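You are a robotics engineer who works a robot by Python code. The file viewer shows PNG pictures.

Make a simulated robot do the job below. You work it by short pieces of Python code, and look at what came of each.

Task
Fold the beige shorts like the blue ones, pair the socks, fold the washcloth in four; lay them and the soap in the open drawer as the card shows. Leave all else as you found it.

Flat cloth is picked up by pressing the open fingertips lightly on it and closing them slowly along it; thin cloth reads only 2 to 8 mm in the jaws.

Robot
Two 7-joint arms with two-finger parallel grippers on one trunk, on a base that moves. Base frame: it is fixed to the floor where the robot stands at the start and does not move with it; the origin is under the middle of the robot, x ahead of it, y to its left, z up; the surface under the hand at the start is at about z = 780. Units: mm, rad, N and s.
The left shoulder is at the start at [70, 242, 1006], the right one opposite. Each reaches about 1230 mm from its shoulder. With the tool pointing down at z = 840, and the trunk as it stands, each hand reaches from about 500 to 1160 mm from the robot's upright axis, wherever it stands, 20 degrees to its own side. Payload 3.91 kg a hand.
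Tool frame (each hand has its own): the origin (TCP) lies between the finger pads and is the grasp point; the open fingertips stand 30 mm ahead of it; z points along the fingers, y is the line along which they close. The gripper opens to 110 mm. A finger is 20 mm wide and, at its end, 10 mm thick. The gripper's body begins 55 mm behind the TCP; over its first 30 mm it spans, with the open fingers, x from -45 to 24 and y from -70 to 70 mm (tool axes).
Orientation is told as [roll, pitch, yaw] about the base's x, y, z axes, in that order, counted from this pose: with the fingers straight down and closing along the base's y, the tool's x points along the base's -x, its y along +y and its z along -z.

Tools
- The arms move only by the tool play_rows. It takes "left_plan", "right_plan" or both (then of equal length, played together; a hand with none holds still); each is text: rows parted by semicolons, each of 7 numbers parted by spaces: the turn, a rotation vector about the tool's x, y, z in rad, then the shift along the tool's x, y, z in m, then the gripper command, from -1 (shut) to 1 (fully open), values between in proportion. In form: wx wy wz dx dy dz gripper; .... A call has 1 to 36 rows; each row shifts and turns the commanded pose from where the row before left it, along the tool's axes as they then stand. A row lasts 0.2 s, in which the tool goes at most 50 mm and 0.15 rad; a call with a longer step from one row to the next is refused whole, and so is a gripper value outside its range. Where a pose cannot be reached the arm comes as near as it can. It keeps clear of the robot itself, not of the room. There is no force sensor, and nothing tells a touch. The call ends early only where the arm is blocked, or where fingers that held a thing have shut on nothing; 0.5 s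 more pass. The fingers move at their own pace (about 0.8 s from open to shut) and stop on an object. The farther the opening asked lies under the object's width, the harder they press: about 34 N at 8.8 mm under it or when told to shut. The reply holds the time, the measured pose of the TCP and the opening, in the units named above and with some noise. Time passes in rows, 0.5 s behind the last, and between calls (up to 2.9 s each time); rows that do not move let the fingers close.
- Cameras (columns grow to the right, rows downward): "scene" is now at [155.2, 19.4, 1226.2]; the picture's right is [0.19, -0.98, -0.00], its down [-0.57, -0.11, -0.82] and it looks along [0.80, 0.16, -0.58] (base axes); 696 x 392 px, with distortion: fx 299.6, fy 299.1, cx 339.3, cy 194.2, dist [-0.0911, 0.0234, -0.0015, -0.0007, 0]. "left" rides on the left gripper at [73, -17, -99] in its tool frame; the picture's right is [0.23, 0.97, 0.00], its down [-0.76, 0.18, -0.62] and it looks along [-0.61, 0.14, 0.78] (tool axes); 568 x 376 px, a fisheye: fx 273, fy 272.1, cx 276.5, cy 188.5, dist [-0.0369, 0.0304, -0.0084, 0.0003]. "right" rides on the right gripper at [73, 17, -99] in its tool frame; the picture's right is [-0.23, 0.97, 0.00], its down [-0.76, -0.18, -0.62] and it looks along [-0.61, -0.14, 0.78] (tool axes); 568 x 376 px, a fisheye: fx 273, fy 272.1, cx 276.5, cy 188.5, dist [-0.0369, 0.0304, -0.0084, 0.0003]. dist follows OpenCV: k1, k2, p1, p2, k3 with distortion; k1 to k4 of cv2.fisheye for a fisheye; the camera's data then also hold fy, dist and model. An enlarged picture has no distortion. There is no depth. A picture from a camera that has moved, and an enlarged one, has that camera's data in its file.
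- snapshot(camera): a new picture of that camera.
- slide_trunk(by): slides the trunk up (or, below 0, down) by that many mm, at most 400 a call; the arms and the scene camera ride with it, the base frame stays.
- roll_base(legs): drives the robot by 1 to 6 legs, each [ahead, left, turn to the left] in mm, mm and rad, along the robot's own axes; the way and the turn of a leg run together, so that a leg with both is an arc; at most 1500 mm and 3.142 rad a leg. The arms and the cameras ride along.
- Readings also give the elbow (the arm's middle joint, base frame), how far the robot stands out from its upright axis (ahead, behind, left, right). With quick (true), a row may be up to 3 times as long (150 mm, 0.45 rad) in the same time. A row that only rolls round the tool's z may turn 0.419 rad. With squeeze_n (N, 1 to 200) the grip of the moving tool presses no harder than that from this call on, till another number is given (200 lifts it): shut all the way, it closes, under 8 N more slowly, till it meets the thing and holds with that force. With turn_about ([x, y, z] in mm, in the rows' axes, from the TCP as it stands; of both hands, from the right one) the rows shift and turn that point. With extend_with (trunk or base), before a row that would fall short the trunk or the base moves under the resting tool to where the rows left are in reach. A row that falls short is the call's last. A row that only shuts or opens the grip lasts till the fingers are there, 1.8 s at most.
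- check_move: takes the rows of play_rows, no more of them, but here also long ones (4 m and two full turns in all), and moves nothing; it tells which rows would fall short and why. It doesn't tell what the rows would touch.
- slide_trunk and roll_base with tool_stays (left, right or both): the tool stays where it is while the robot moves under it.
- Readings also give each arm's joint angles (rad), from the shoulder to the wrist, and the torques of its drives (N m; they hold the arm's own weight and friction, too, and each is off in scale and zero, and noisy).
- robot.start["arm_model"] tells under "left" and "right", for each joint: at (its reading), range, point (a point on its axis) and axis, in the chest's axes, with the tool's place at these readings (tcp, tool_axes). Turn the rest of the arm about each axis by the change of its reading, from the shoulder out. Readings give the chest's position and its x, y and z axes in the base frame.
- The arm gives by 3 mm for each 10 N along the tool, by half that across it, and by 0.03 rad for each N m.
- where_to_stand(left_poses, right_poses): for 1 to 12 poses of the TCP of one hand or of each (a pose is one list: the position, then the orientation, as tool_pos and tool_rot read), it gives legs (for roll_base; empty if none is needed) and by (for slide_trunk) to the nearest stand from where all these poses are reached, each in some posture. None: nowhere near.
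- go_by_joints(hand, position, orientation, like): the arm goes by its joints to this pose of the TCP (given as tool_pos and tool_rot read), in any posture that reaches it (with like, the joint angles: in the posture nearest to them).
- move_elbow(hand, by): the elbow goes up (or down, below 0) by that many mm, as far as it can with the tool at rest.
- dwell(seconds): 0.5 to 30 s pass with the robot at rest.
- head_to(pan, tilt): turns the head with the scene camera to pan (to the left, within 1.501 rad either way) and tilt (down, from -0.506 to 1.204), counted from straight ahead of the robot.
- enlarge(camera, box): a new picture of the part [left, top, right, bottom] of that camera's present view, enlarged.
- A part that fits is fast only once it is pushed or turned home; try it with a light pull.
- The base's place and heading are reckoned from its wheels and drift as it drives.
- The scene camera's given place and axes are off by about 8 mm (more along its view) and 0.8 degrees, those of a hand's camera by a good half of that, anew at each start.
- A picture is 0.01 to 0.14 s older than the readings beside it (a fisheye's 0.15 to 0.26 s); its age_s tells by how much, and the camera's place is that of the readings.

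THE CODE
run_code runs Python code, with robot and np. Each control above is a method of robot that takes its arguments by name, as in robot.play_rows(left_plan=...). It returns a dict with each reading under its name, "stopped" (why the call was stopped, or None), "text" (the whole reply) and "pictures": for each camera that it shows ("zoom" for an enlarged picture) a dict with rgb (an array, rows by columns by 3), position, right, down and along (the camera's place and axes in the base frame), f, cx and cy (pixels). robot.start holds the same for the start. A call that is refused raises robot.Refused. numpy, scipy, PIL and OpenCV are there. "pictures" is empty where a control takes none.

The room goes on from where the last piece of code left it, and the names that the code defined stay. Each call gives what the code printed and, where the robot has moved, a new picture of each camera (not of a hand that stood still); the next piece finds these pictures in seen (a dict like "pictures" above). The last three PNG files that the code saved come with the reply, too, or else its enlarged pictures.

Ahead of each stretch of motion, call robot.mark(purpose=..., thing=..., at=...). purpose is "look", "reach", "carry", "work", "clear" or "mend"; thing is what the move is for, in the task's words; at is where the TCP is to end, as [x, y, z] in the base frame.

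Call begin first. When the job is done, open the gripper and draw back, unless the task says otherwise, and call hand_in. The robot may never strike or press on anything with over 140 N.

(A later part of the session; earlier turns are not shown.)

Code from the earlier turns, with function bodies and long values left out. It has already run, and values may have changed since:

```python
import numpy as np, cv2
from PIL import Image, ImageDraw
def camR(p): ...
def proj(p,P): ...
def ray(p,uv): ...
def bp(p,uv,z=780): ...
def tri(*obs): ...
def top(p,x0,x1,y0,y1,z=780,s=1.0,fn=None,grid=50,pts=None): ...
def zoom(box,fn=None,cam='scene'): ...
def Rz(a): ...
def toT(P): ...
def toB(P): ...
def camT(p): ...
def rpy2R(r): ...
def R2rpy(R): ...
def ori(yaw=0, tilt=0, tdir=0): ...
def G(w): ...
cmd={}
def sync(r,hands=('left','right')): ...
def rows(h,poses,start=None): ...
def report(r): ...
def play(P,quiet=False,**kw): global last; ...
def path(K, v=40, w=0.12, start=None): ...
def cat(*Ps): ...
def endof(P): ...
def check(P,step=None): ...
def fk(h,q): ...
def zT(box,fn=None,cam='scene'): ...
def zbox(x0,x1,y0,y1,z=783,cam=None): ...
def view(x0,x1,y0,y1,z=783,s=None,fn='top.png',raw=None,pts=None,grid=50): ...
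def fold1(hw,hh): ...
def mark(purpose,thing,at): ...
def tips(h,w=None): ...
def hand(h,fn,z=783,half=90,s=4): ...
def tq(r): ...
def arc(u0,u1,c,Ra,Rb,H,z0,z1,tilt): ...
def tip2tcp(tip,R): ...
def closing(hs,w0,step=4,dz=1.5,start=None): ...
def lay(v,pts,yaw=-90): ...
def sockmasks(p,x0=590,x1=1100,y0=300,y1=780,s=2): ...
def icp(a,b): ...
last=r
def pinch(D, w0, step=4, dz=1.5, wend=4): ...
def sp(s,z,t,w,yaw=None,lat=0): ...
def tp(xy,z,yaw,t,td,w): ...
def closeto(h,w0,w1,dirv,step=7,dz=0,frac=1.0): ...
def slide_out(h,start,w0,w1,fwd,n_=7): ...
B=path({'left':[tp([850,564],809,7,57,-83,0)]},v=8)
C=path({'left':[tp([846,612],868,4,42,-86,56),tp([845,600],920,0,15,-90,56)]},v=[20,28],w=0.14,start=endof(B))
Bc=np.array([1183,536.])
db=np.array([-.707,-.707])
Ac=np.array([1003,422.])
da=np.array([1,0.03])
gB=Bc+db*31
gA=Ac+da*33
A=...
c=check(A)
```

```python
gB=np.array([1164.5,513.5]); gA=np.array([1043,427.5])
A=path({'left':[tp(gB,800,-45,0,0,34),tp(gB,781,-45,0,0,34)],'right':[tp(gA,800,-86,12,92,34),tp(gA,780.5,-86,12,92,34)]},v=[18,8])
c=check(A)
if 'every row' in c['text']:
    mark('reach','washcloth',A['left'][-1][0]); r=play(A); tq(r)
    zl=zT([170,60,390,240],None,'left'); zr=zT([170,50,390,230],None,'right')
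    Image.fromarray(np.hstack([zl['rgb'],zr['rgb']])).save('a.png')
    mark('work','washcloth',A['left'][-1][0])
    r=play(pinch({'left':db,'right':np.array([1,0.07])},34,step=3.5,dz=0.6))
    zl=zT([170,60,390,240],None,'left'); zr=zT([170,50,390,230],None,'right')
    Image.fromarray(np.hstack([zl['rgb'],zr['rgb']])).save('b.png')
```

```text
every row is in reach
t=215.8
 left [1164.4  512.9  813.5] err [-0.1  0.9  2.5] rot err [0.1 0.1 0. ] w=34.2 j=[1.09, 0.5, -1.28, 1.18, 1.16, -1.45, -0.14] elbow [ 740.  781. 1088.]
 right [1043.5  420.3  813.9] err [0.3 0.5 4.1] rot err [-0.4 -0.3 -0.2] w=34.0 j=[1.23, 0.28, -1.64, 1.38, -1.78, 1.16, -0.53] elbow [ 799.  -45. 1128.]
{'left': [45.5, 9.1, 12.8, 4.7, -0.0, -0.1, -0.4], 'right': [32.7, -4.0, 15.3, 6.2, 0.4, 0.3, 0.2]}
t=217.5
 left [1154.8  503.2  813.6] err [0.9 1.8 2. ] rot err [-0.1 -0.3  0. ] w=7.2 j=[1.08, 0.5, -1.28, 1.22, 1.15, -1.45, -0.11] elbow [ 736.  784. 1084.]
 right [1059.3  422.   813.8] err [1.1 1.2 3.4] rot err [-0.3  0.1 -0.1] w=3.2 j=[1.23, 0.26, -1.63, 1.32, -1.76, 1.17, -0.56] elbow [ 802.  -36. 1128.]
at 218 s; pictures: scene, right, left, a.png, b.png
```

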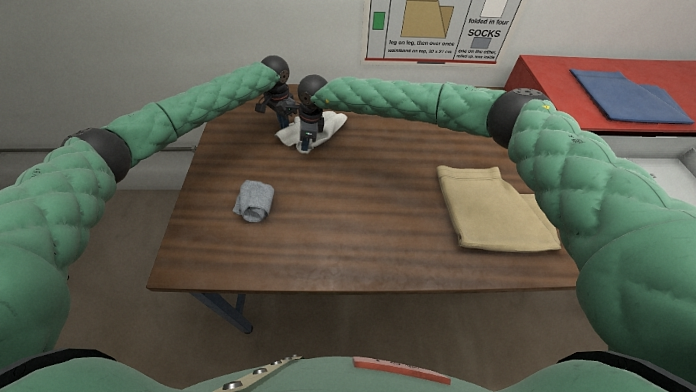

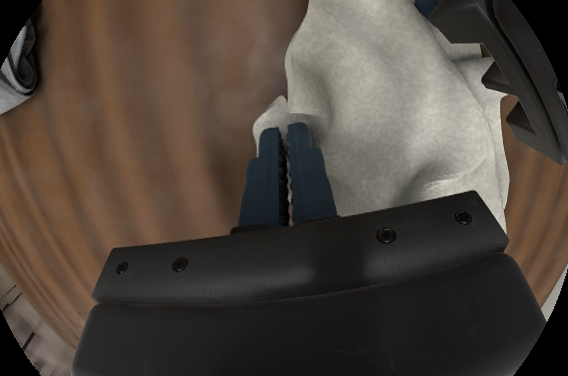

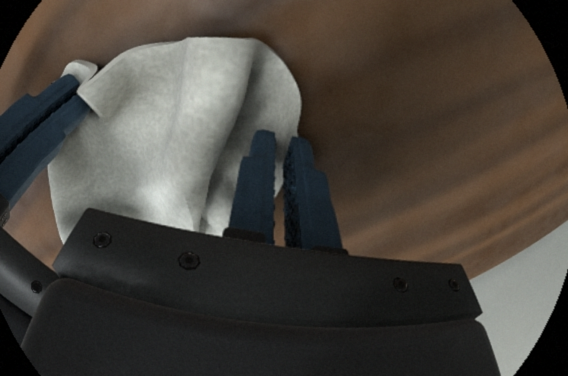

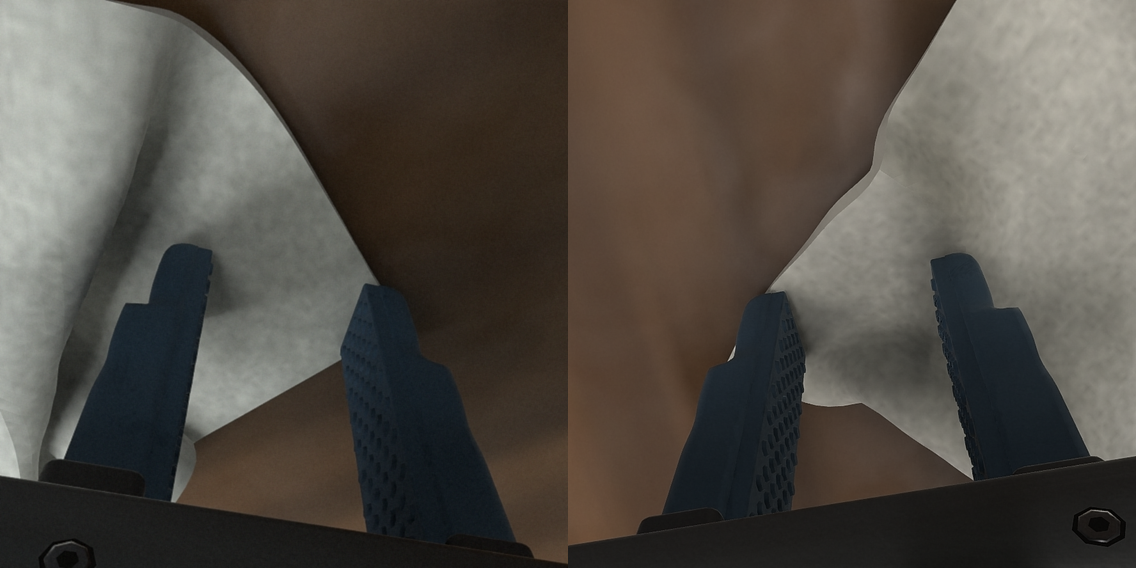

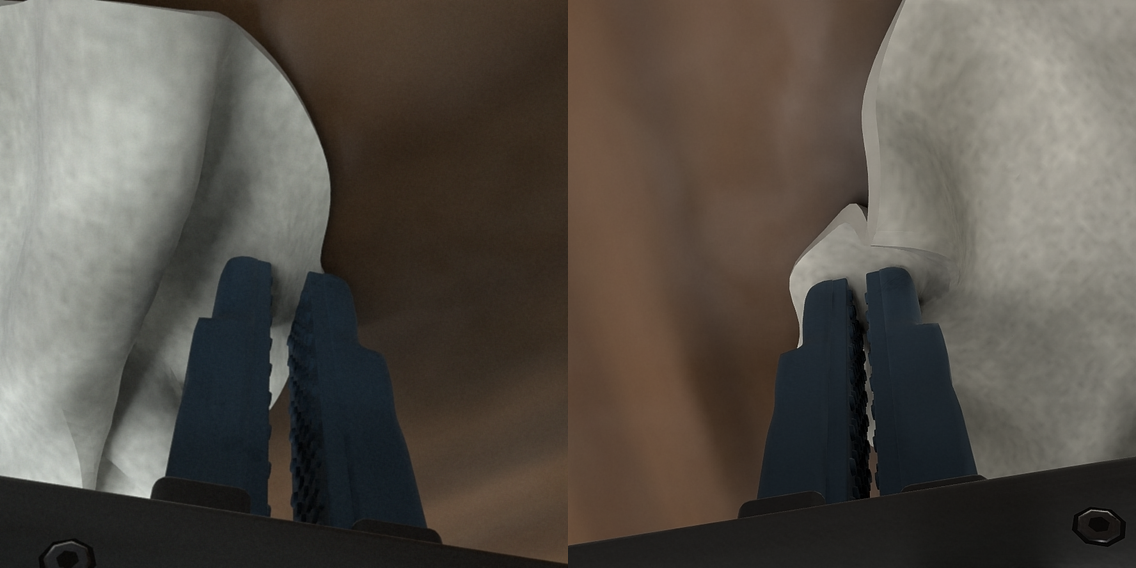

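```python
A=path({'left':[tp([1150,510],812,-43,0,0,0),tp([1140,520],845,-36,0,0,0)],'right':[tp([1055,420],812,-85,10,92,0),tp([1040,400],845,-80,8,92,0)]},v=[12,16])
mark('work','washcloth',A['left'][-1][0]); r=play(A)
zl=zT([170,60,390,240],None,'left'); zr=zT([170,50,390,230],None,'right')
Image.fromarray(np.hstack([zl['rgb'],zr['rgb']])).save('b.png'); zoom([255,85,365,175],'a.png');
```

```text
t: 219.0
left_tool_pos: [1050.6, 684.9, 864.5]
left_tool_rot: [-0.004, 0.0, -0.524]
left_width: 0.0
left_joint angles: [1.094, 0.559, -1.241, 1.323, 1.164, -1.525, 0.026]
left_joint torques: [51.26, 9.56, 16.86, 6.83, -0.02, -0.07, -0.32]
left_elbow: [597.0, 913.0, 1099.0]
right_tool_pos: [972.1, 554.9, 865.6]
right_tool_rot: [0.016, 0.15, -1.278]
right_width: 3.0
right_joint angles: [1.295, 0.318, -1.637, 1.443, -1.756, 1.248, -0.565]
right_joint torques: [37.87, -4.43, 20.14, 7.17, 0.53, 0.08, 0.32]
right_elbow: [807.0, 59.0, 1162.0]
left joints allow a turn about the tool's z of: [2.967, -3.491]
right joints allow a turn about the tool's z of: [3.665, -2.269]
trunk travel left (down, up): [-752.0, 188.0]
robot x, y, heading: [178.7, 342.1, 0.157]
stands out: [970.0, 270.0, 600.0, 460.0]
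chest position: [194.5, 345.9, 1306.7]
chest axes: [[0.9878, 0.1551, -0.0111], [-0.1551, 0.9879, -0.0014], [0.0108, 0.0031, 0.9999]]
head pan, tilt: [0.0, 0.949]
stopped in row 6 (left hand): the held thing left the tool; the commanded pose is now the measured one
t=219.0 STOPPED: stopped in row 6 (left hand): the held thing left the tool; the commanded pose is now the measured one
 left [1142.7  516.8  864.5] err [  2.7  -1.7 -10.5] rot err [-0.2  0.1 -2.8] w=0.0 j=[1.09, 0.56, -1.24, 1.32, 1.16, -1.52, 0.03] elbow [ 729.  811. 1099.]
 right [1045.3  400.3  865.6] err [ 5.2  5.9 -9.1] rot err [ 0.6  0.3 -2. ] w=3.0 j=[1.29, 0.32, -1.64, 1.44, -1.76, 1.25, -0.56] elbow [ 807.  -65. 1162.]
Traceback (most recent call last):
  File "code75", line 3, in <module>
    mark('work','washcloth',A['left'][-1][0]); r=play(A)
                                                 ~~~~^^^
  File "code8", line 42, in play
    print(r['text']); report(r); raise RuntimeError('stopped')
                                 ^^^^^^^^^^^^^^^^^^^^^^^^^^^^^
RuntimeError: stopped
at 219 s; pictures: scene, right, left
```

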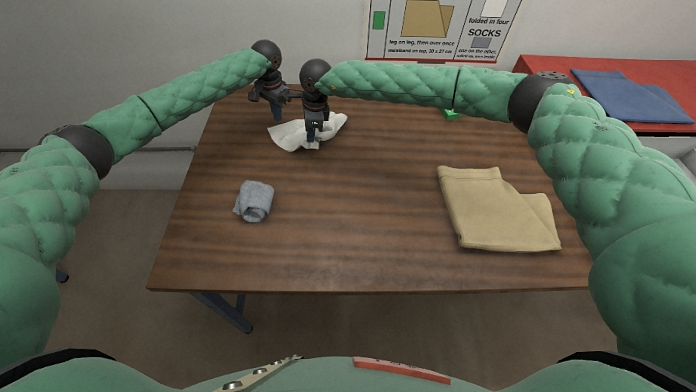

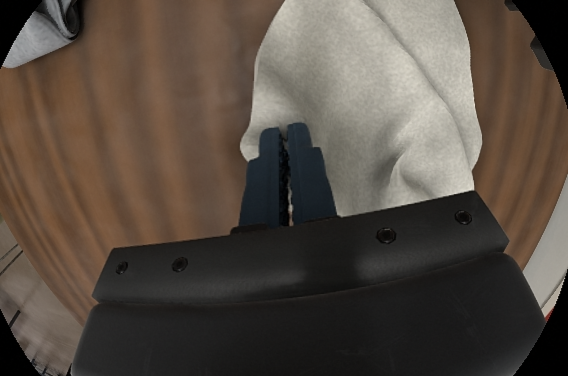

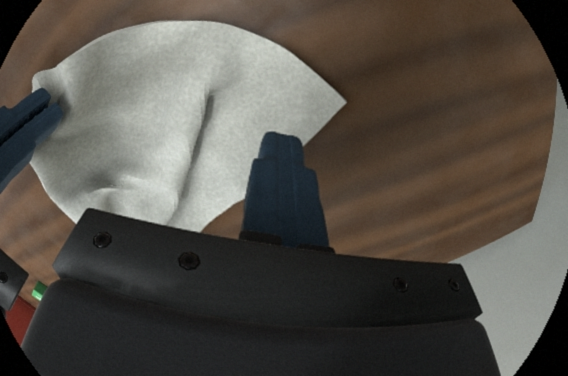

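```python
sync(last); cmd['left']=(cmd['left'][0],cmd['left'][1],0); cmd['right']=(cmd['right'][0],cmd['right'][1],0)
zl=camT(robot.snapshot(camera='left')['pictures']['left'])
top(zl,1060,1220,420,620,z=782,s=4,grid=20,fn='top.png')
zr=zT([170,50,390,230],'b.png','right'); zoom([255,85,365,175],'a.png');
print(bp(zl,[[347,102],[300,62],[305,142]],782))
```

```text
[[1154.9  565.8  782. ]
 [1114.7  546.5  782. ]
 [1173.2  525.2  782. ]]
at 220 s; pictures: top.png, b.png, a.png
```

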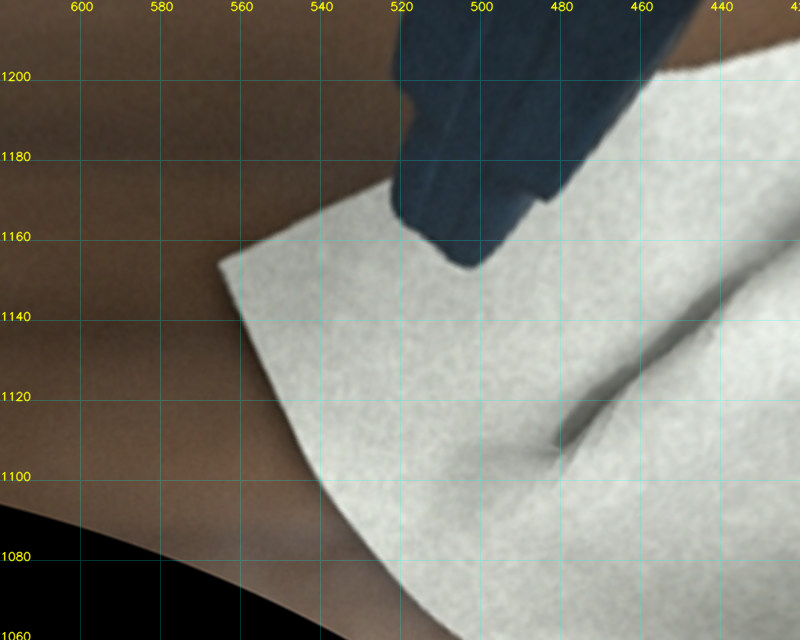

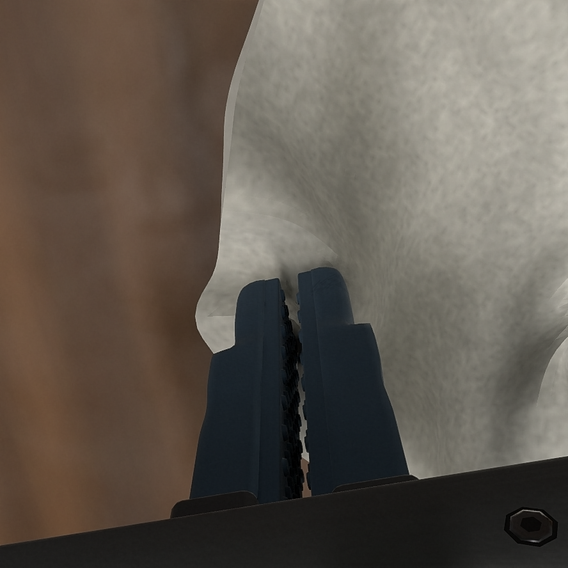

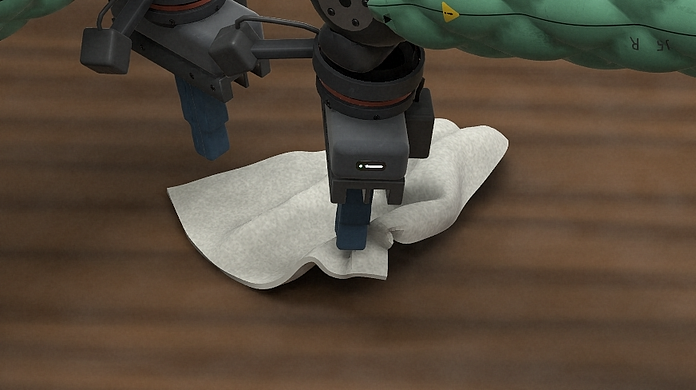

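```python
Bc=np.array([1155,566.]); db=np.array([np.cos(np.radians(250)),np.sin(np.radians(250))]); gB=Bc+db*48+[0,1.5]
A=path({'left':[tp(gB,818,-22,0,0,52),tp(gB,798,-20,0,0,52),tp(gB,780.5,-20,0,0,52)]},v=[7,12,8])
A['left'][0]=(A['left'][0][0],A['left'][0][1],40); A['left'][1:]=[(p,R,52) for p,R,w in A['left'][1:]]
c=check(A)
if 'every row' in c['text']:
    mark('mend','washcloth',A['left'][-1][0]); r=play(A); tq(r)
    zl=zT([170,60,390,240],'a.png','left')
    r=play(closeto('left',52,24,db,step=4,frac=0.5))
    zl=zT([170,60,390,240],'b.png','left')
```

```text
every row is in reach
t=221.5
 left [1138.8  521.4  813.4] err [0.2 0.5 2.9] rot err [ 0.   0.1 -0.3] w=52.5 j=[1.03, 0.54, -1.21, 1.28, 1.1, -1.49, 0.32] elbow [ 718.  802. 1069.]
 right [1045.1  400.1  866. ] err [-0.2 -0.2  0.4] rot err [0. 0. 0.] w=3.0 j=[1.29, 0.32, -1.64, 1.44, -1.75, 1.25, -0.57] elbow [ 807.  -65. 1162.]
{'left': [45.2, 10.4, 14.0, 6.2, -0.2, 0.3, -0.4], 'right': [37.2, -5.1, 19.5, 7.1, 0.6, -0.0, 0.2]}
t=223.3
 left [1137.   515.5  813.5] err [0.8 1.2 3. ] rot err [-0.  -0.1  0.2] w=23.5 j=[1.02, 0.54, -1.21, 1.29, 1.1, -1.49, 0.34] elbow [ 718.  800. 1067.]
 right [1045.5  400.1  865.5] err [ 0.2 -0.1 -0.1] rot err [-0.   0.1  0. ] w=3.0 j=[1.29, 0.32, -1.64, 1.44, -1.75, 1.25, -0.57] elbow [ 807.  -64. 1162.]
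at 223 s; pictures: scene, left, a.png, b.png
```

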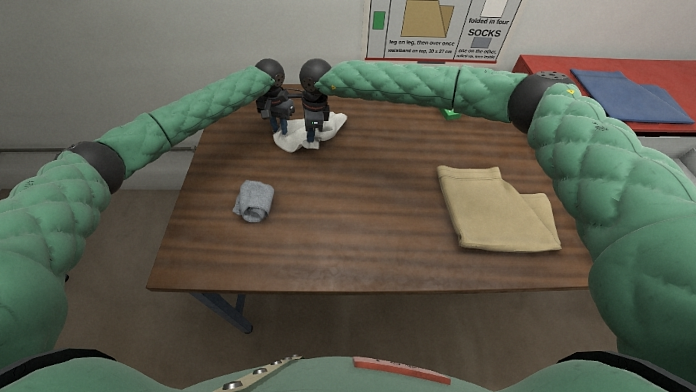

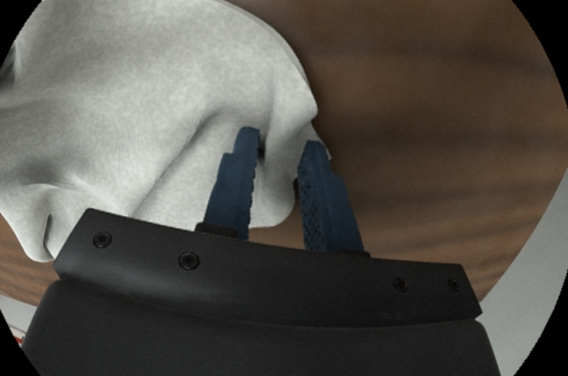

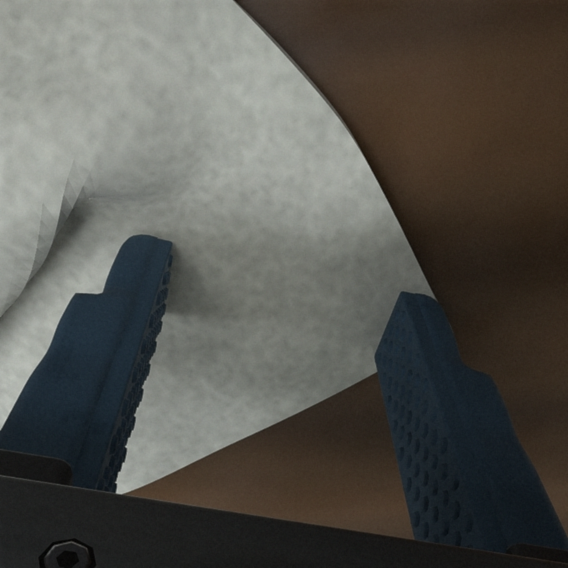

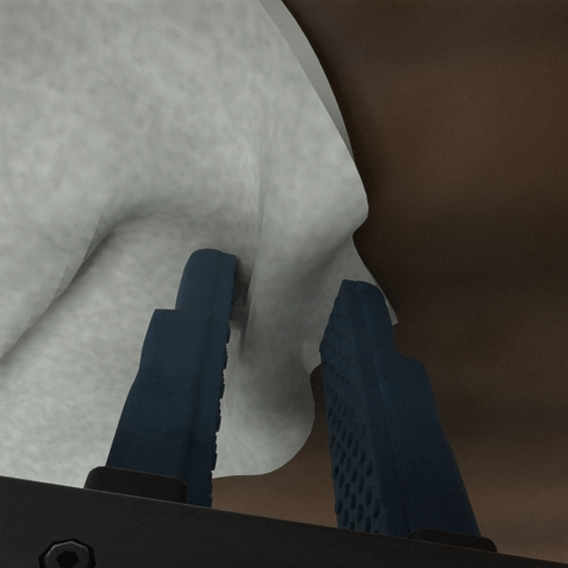

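```python
P=closeto('left',24,14,db,step=4,frac=0.5,dz=0.7); e=P['left'][-1]; P['left']+=[(e[0],e[1],0)]
r=play(P)
A=path({'left':[tp([1125,515],840,-12,0,0,0),tp([1050,450],950,15,0,0,0),tp([930,345],1065,42,0,0,0)],'right':[tp([1035,385],850,-82,6,92,0),tp([985,295],950,-78,2,92,0),tp([925,160],1065,-72,0,92,0)]},v=[16,28,28])
c=check(A)
if 'every row' in c['text']:
    mark('work','washcloth',A['left'][-1][0]); r=play(A)
    zw=zT([280,20,480,200],'a.png')
```

```text
t=230.0
 left [1135.7  512.6  813.6] err [0.4 0.6 2.4] rot err [ 0.  -0.2  0.3] w=6.0 j=[1.03, 0.54, -1.23, 1.29, 1.11, -1.48, 0.35] elbow [ 719.  801. 1071.]
 right [1045.5  400.1  865.6] err [ 0.2 -0.1  0. ] rot err [-0.   0.1  0. ] w=3.0 j=[1.29, 0.32, -1.64, 1.44, -1.75, 1.25, -0.57] elbow [ 807.  -64. 1162.]
every row is in reach
t=234.1
 left [ 928.6  339.1 1095.3] err [-1.4 -4.4  0.3] rot err [-0.5 -0.1 -0.3] w=4.8 j=[1.35, 0.56, -1.33, 1.94, 1.43, -1.74, 2.06] elbow [ 766.  813. 1210.]
 right [ 924.5  157.1 1095.1] err [-0.5 -1.4  0.1] rot err [0.7 0.5 0.2] w=3.2 j=[1.55, 0.81, -1.57, 2.02, -1.59, 1.55, -0.68] elbow [ 702. -297. 1299.]
at 234 s; pictures: scene, right, left, a.png
```

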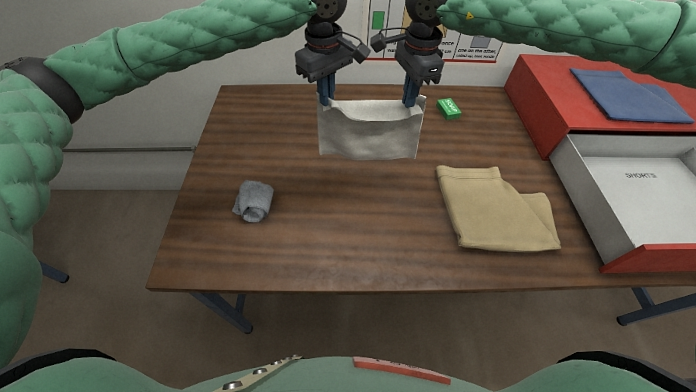

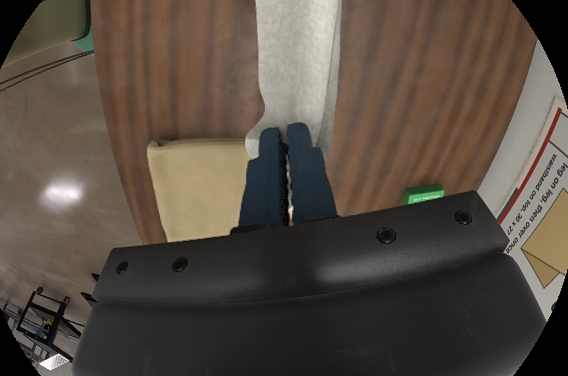

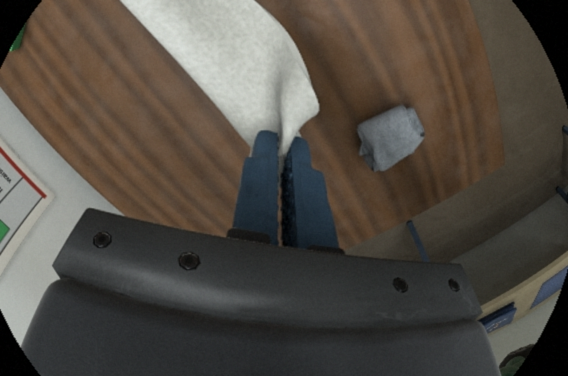

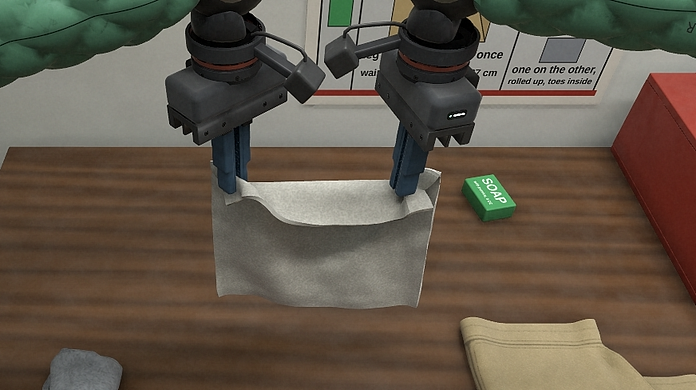

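```python
def bpu(p,uv,u):
    D=ray(p,uv); o_=np.array(p['position']); return o_+D*((u-o_[0])/D[:,0])[:,None]
zw=zT([305,85,440,170],'a.png')
zl=camT(robot.snapshot(camera='left')['pictures']['left']); zr=camT(robot.snapshot(camera='right')['pictures']['right'])
print(zw['rgb'].shape)
S=camT(robot.snapshot(camera='scene')['pictures']['scene'])
print(bpu(S,[[319.5,155],[415.5,158],[318,98],[426,96]],928))
zT([200,60,380,200],'b.png','left'); zT([200,60,380,200],'c.png','right');
```

```text
(390, 696, 3)
[[ 928.   365.4  891.6]
 [ 928.   101.1  880.8]
 [ 928.   358.7 1078.7]
 [ 928.   119.1 1086.2]]
at 236 s; pictures: a.png, b.png, c.png
```

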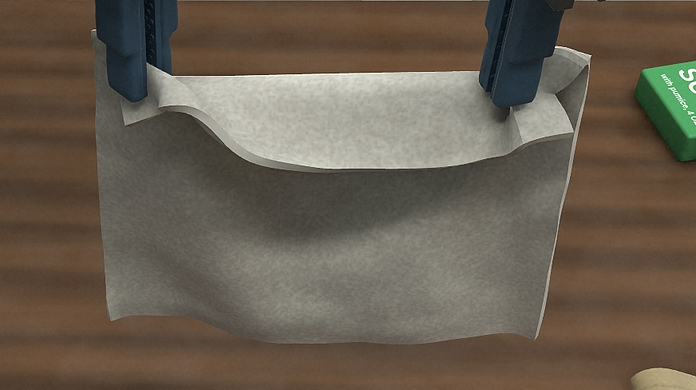

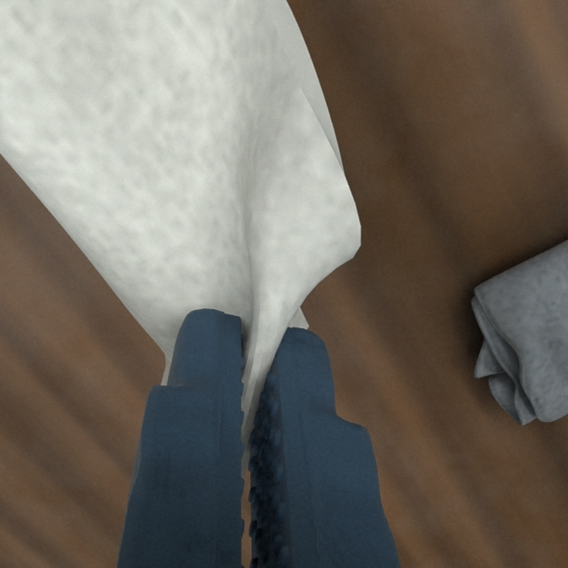

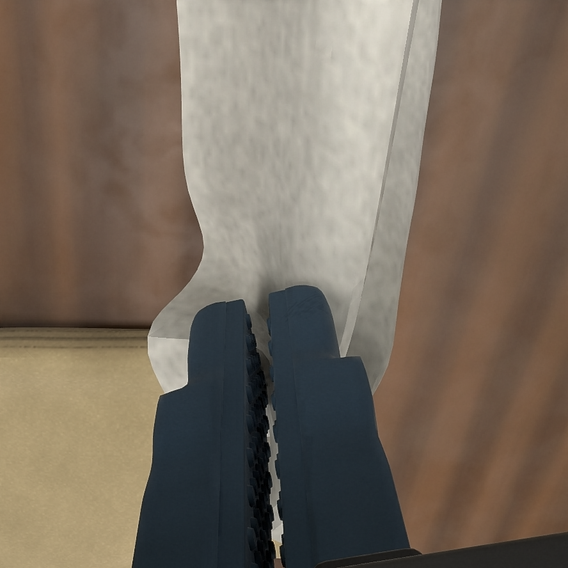

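```python
def two(u,z,t,sep=181,vc=252,w=0):
    return tp([u+2,vc+sep/2],z,42,t,0,w),tp([u-2,vc-sep/2],z,-72,t,0,w)
def K2(L): return {'left':[a for a,b in L],'right':[b for a,b in L]}
A=path(K2([two(815,1000,0),two(812,968,0),two(880,918,0),two(955,866,0)]),v=[28,16,20,18])
c=check(A)
if 'every row' in c['text']:
    mark('work','washcloth',A['left'][-1][0]); r=play(A)
    zw=view(740,1040,80,420,s=2.6,raw='a.png',z=783)
```

```text
every row is in reach
t=239.6
 left [956.3 337.8 896.2] err [-0.7 -3.2  0.2] rot err [-0.2 -0.1 -0.3] w=4.8 j=[1.16, 0.53, -1.46, 1.78, 1.2, -1.54, 1.96] elbow [ 745.  798. 1119.]
 right [953.4 158.5 896.1] err [ 0.4 -1.5  0.1] rot err [0.4 0.4 0.2] w=3.2 j=[1.35, 0.75, -1.7, 1.86, -1.81, 1.34, -0.74] elbow [ 713. -271. 1212.]
at 240 s; pictures: scene, right, left, a.png, top.png
```

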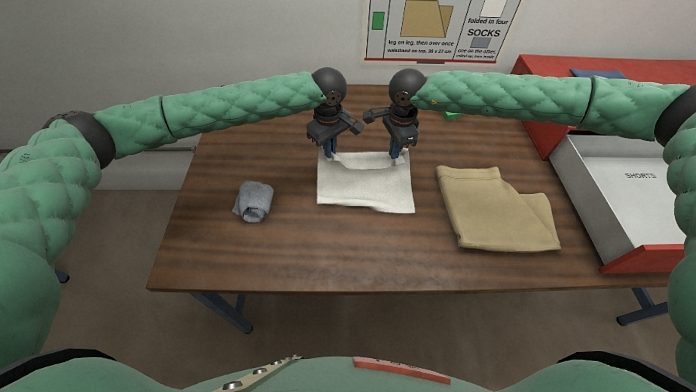

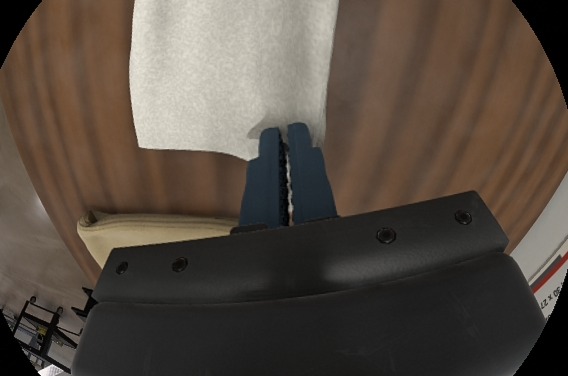

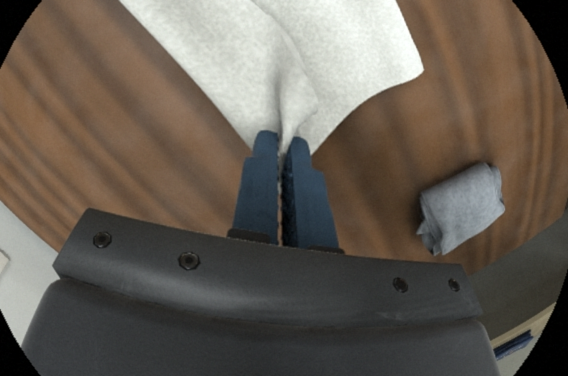

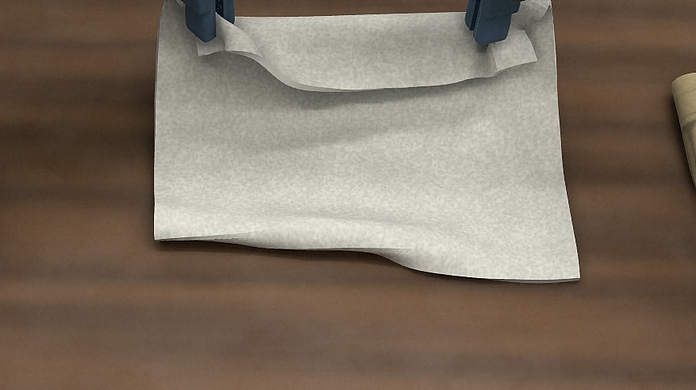

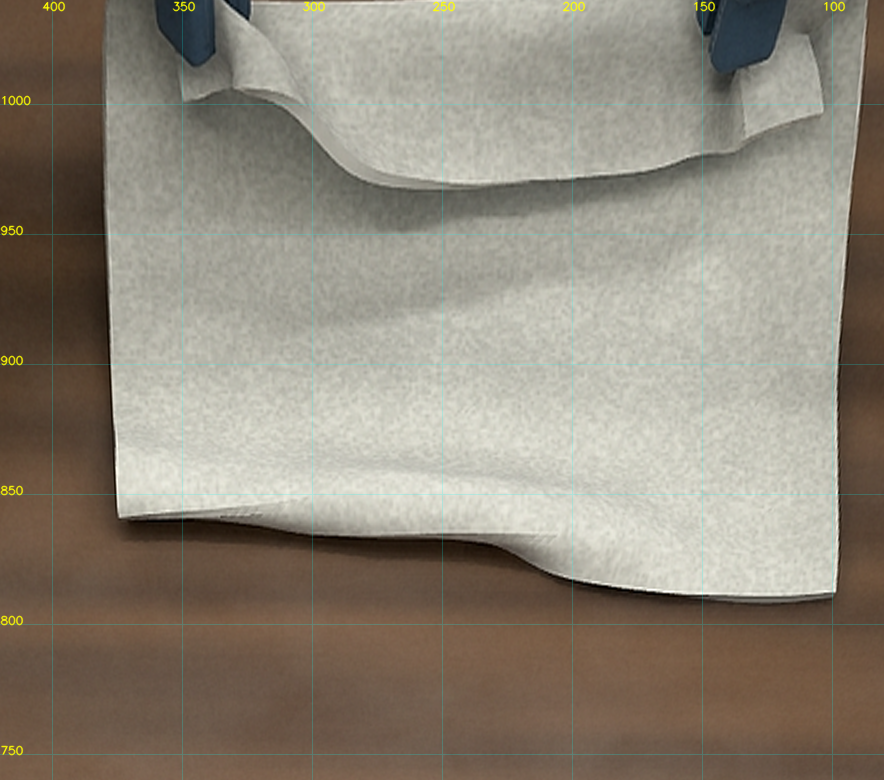

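```python
A=path(K2([two(970,925,0),two(1000,972,0)]),v=[20,18])
c=check(A)
if 'every row' in c['text']:
    mark('mend','washcloth',A['left'][-1][0]); r=play(A)
    zw=view(840,1140,80,420,s=2.6,raw='a.png',z=783)
```

```text
every row is in reach
t=241.7
 left [1000.9  338.  1001.8] err [-1.1 -3.  -0.2] rot err [-0.2 -0.1 -0.3] w=4.8 j=[1.28, 0.52, -1.4, 1.74, 1.32, -1.63, 1.92] elbow [ 769.  790. 1175.]
 right [ 997.3  158.7 1001.9] err [-0.7 -1.3 -0.1] rot err [0.4 0.4 0.3] w=3.2 j=[1.47, 0.73, -1.63, 1.82, -1.68, 1.45, -0.8] elbow [ 726. -266. 1260.]
at 242 s; pictures: scene, right, left, a.png, top.png
```

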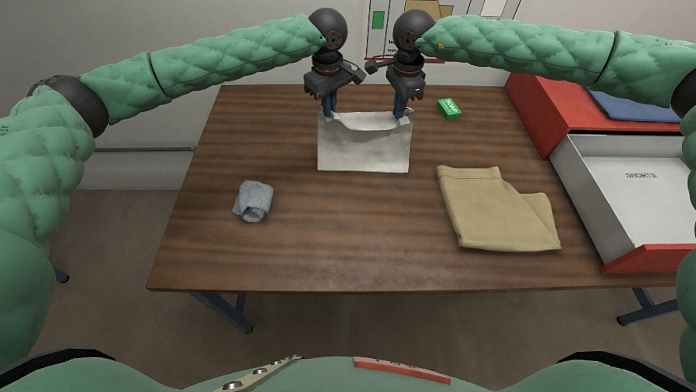

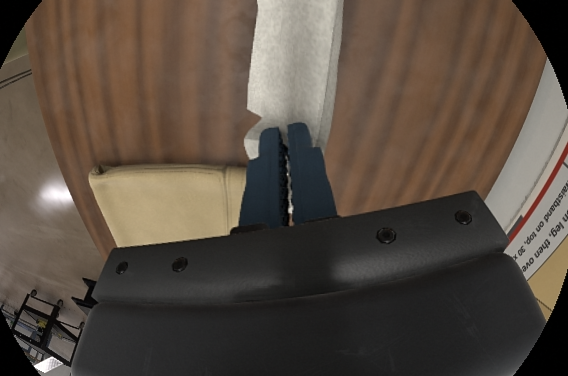

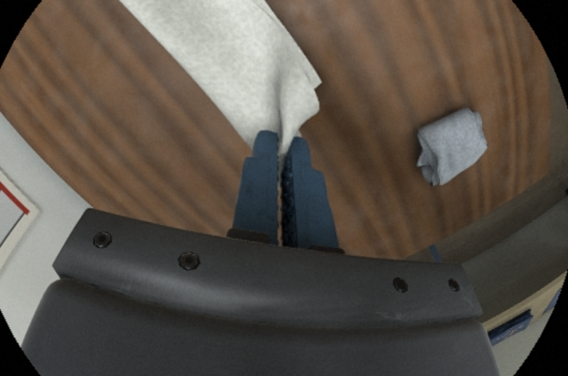

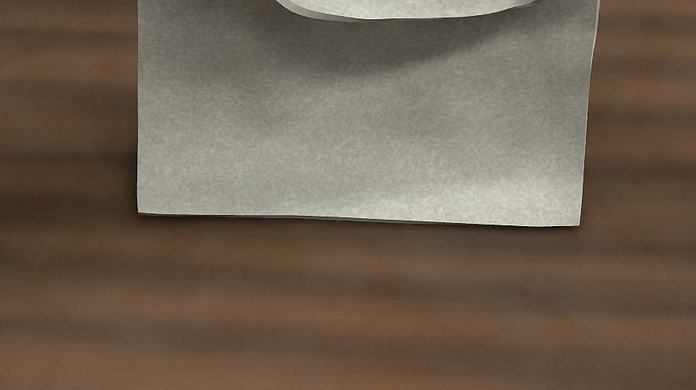

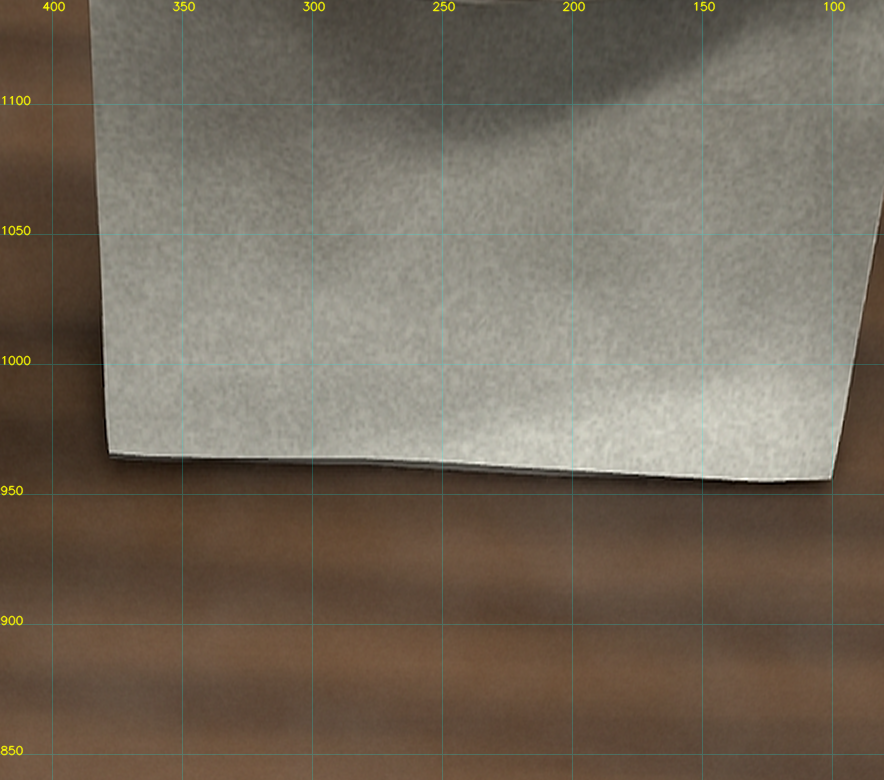

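```python
A=path(K2([two(1040,915,0),two(1072,858,0),two(1040,828,10)]),v=[20,18,16])
c=check(A)
if 'every row' in c['text']:
    mark('work','washcloth',A['left'][-1][0]); r=play(A)
    zw=view(860,1160,80,420,s=2.6,raw='a.png',z=783)
```

```text
every row is in reach
t=244.9
 left [1035.8  337.4  858.5] err [-1.  -3.6  1. ] rot err [-0.1 -0.1 -0.1] w=4.8 j=[1.17, 0.49, -1.5, 1.63, 1.04, -1.4, 1.9] elbow [ 755.  776. 1115.]
 right [1032.2  158.6  857.8] err [-0.6 -1.4  0.3] rot err [0.5 0.2 0.1] w=3.2 j=[1.32, 0.69, -1.71, 1.71, -1.98, 1.21, -0.76] elbow [ 728. -246. 1194.]
at 245 s; pictures: scene, right, left, a.png, top.png
```

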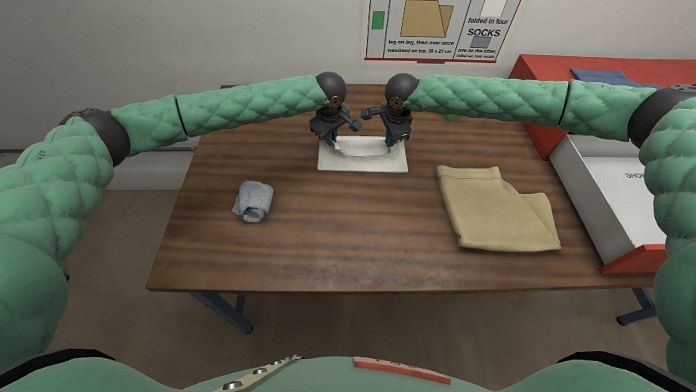

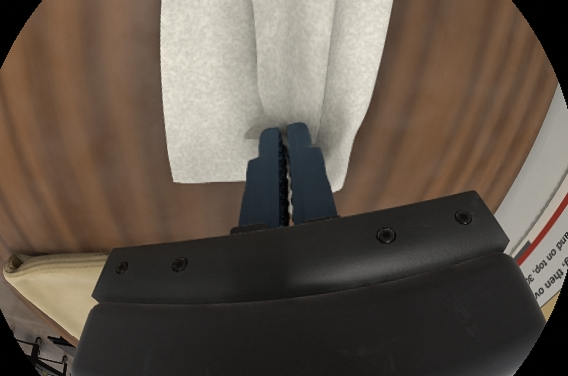

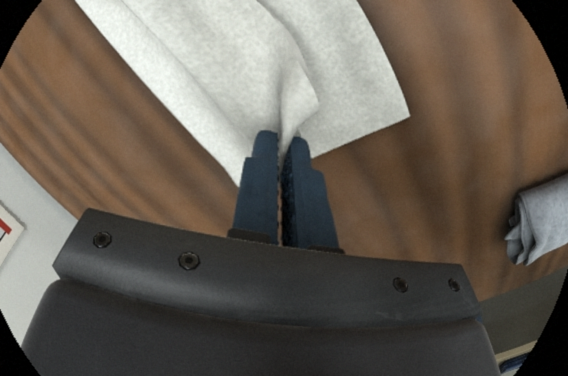

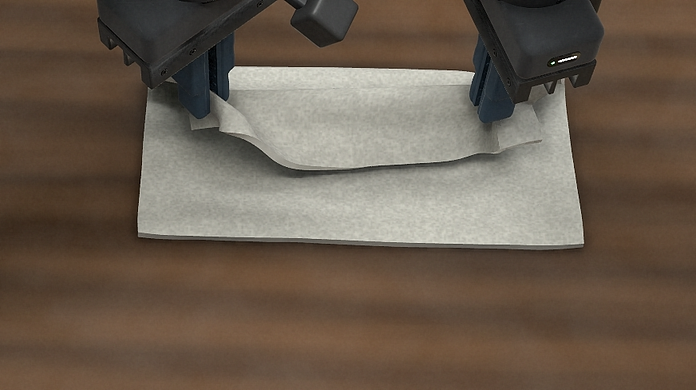

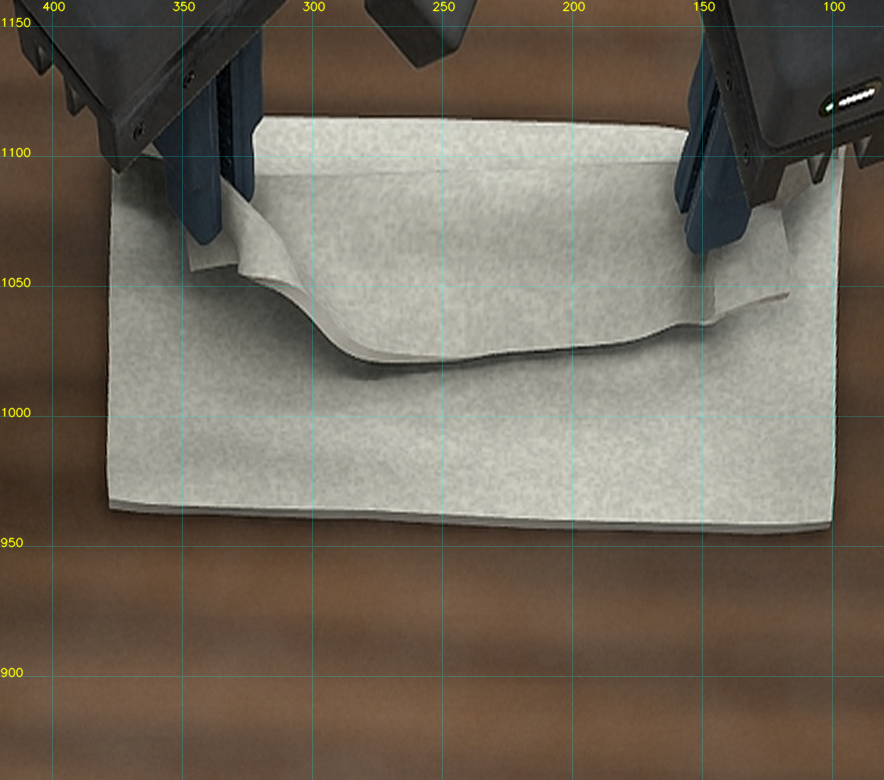

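```python
A=path({'left':[tp([1021,342],814,42,3,0,0)],'right':[tp([1010,162],814,-72,3,0,0)]},v=9)
c=check(A)
if 'every row' in c['text']:
    r=play(A)
    zw=view(900,1160,80,420,s=2.6,raw='a.png',z=786)
```

```text
every row is in reach
t=246.5
 left [1019.8  337.5  844.5] err [ 0.3 -3.   0.5] rot err [-0.1  0.1  0. ] w=4.8 j=[1.15, 0.48, -1.48, 1.6, 1.14, -1.44, 1.86] elbow [ 753.  770. 1106.]
 right [1007.8  158.7  843.8] err [-0.7 -1.8 -0.2] rot err [ 0.1 -0.   0.3] w=3.2 j=[1.31, 0.68, -1.71, 1.71, -1.88, 1.26, -0.8] elbow [ 727. -245. 1187.]
at 247 s; pictures: scene, right, left, a.png, top.png
```

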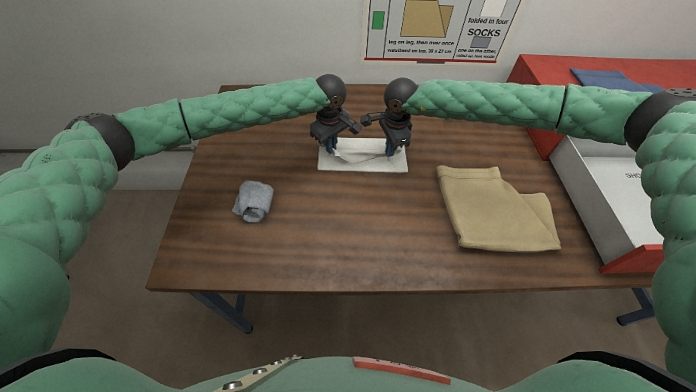

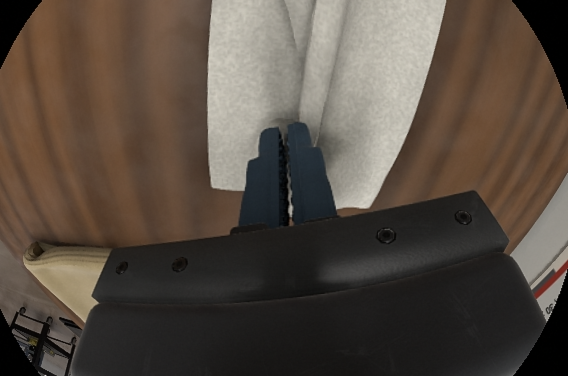

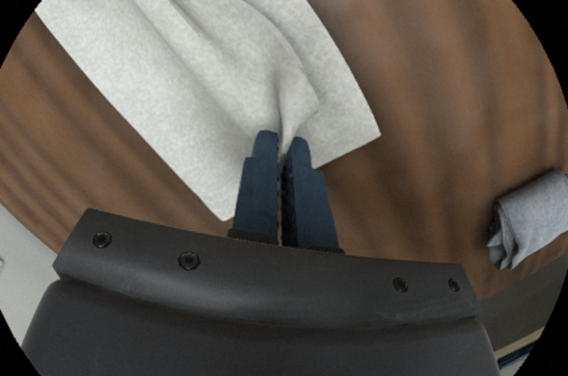

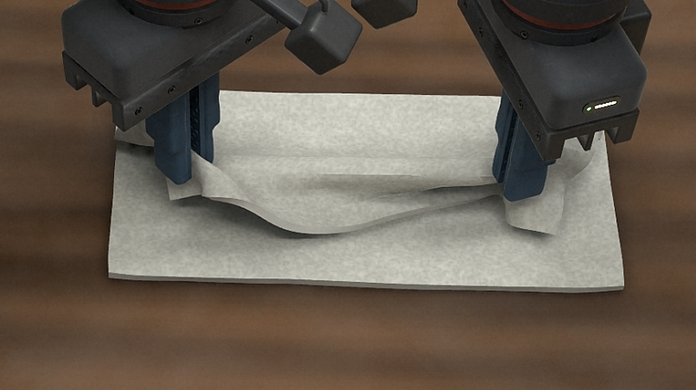

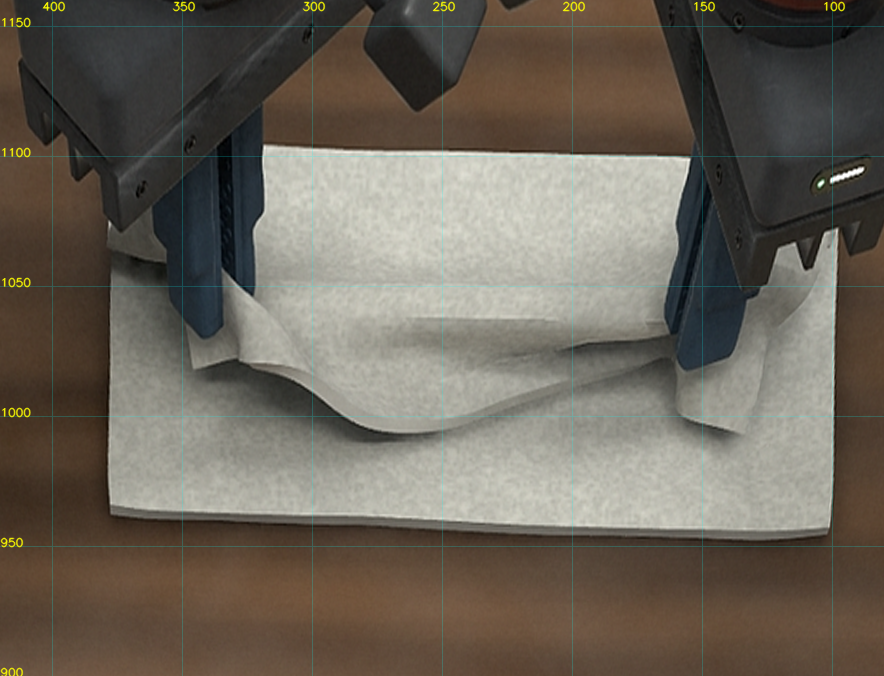

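```python
B={h:[(cmd[h][0],cmd[h][1],44)] for h in cmd}
C=path({'left':[tp([1015,348],850,40,3,0,50),tp([950,450],940,15,0,0,70)],'right':[tp([1005,156],850,-70,3,0,50),tp([985,130],930,-50,0,0,56)]},v=[18,35],w=0.14,start=endof(B))
c=check(cat(B,C))
if 'every row' in c['text']:
    mark('clear','washcloth',C['left'][-1][0]); r=play(cat(B,C))
    zw=view(900,1160,70,420,s=2.6,raw='a.png',z=788)
```

```text
every row is in reach
t=249.9
 left [949.8 447.8 970.1] err [-0.2 -0.7  0.1] rot err [-0.   0.1  0.1] w=69.8 j=[1.26, 0.74, -1.46, 1.91, 1.32, -1.55, 1.42] elbow [ 705.  891. 1184.]
 right [984.6 127.8 961.3] err [-0.4 -0.7  1.3] rot err [ 0.3  0.  -0.2] w=55.8 j=[1.44, 0.79, -1.69, 1.84, -1.72, 1.39, -1.19] elbow [ 707. -287. 1251.]
at 250 s; pictures: scene, right, left, a.png, top.png
```

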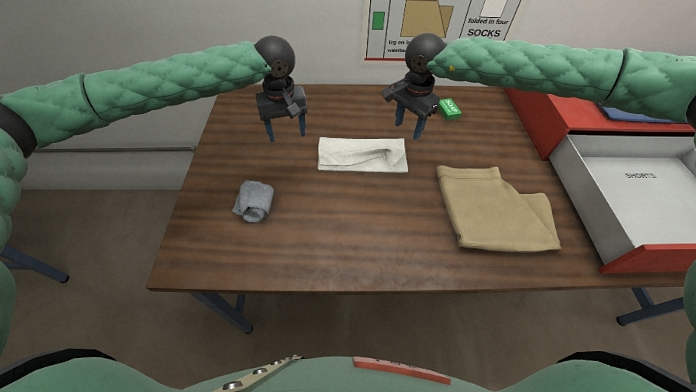

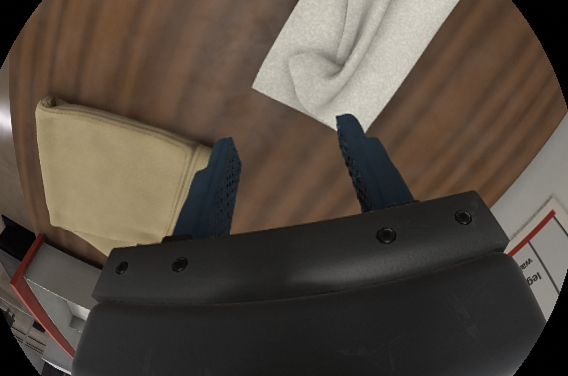

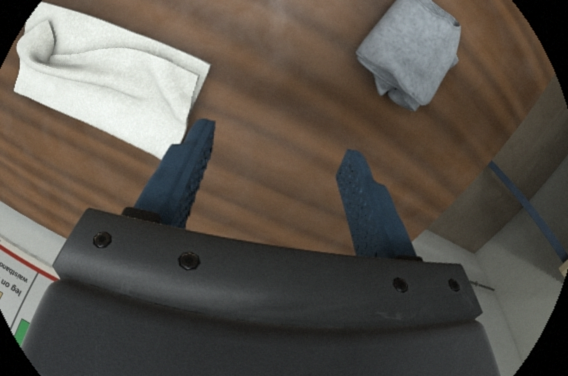

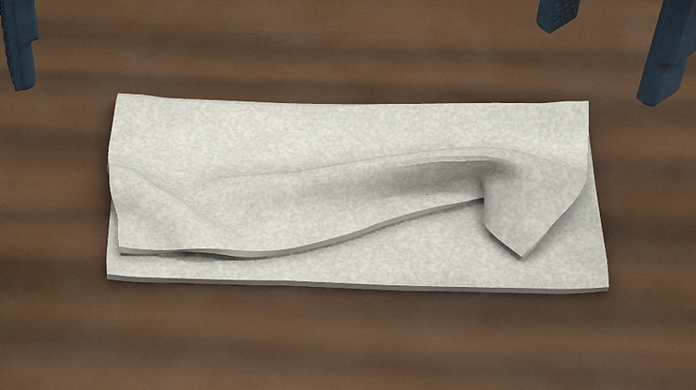

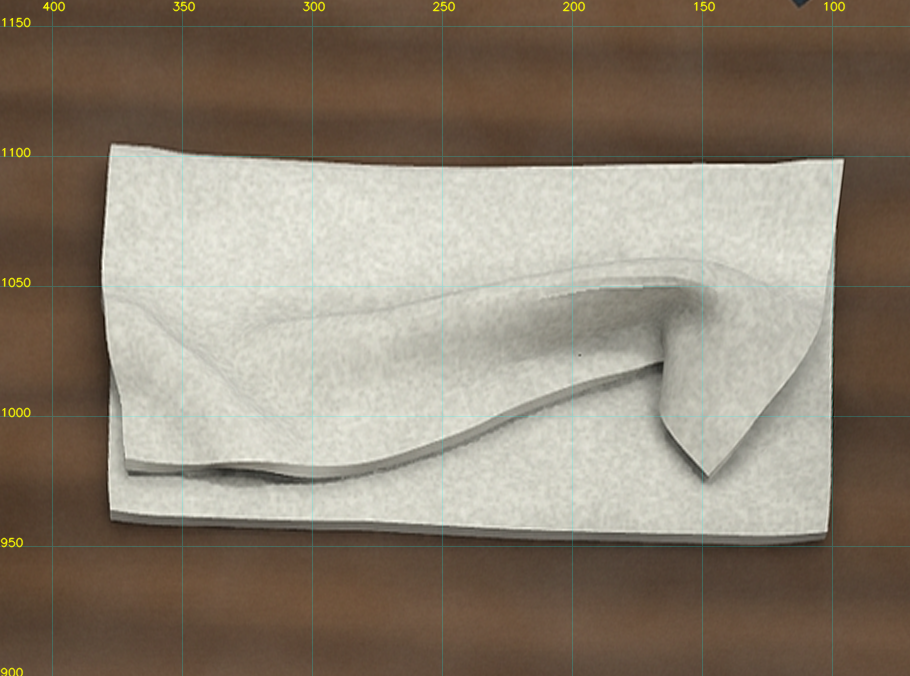

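```python
A=path({'right':[tp([995,146],835,-12,0,0,56)]},v=28,w=0.14)
c=check(A)
if 'every row' in c['text']:
    mark('mend','washcloth',A['right'][-1][0]); zw=zT([360,130,420,178],'a.png'); r=play(A)
    zr=zT([160,20,420,230],'b.png','right')
    a=top(zw,930,1070,80,220,z=790,s=4.5,grid=20); b=top(zr,930,1070,80,220,z=790,s=4.5,grid=20,pts=tips('right'))
    Image.fromarray(np.hstack([a,b])).save('h.png'); print(zr['position'],zw['position'])
```

```text
every row is in reach
t=252.2
 left [950.  447.9 970. ] err [-0.  -0.6  0. ] rot err [-0.   0.1  0.2] w=69.8 j=[1.26, 0.74, -1.46, 1.91, 1.32, -1.55, 1.42] elbow [ 705.  891. 1183.]
 right [994.6 143.9 865.2] err [-0.4 -0.6  0.2] rot err [ 0.3  0.1 -0.3] w=55.8 j=[1.37, 0.71, -1.77, 1.74, -1.79, 1.27, -1.85] elbow [ 724. -257. 1215.]
[926.7 176.  964.5] [ 374.3  310.5 1497.2]
at 252 s; pictures: scene, right, a.png, b.png, h.png
```

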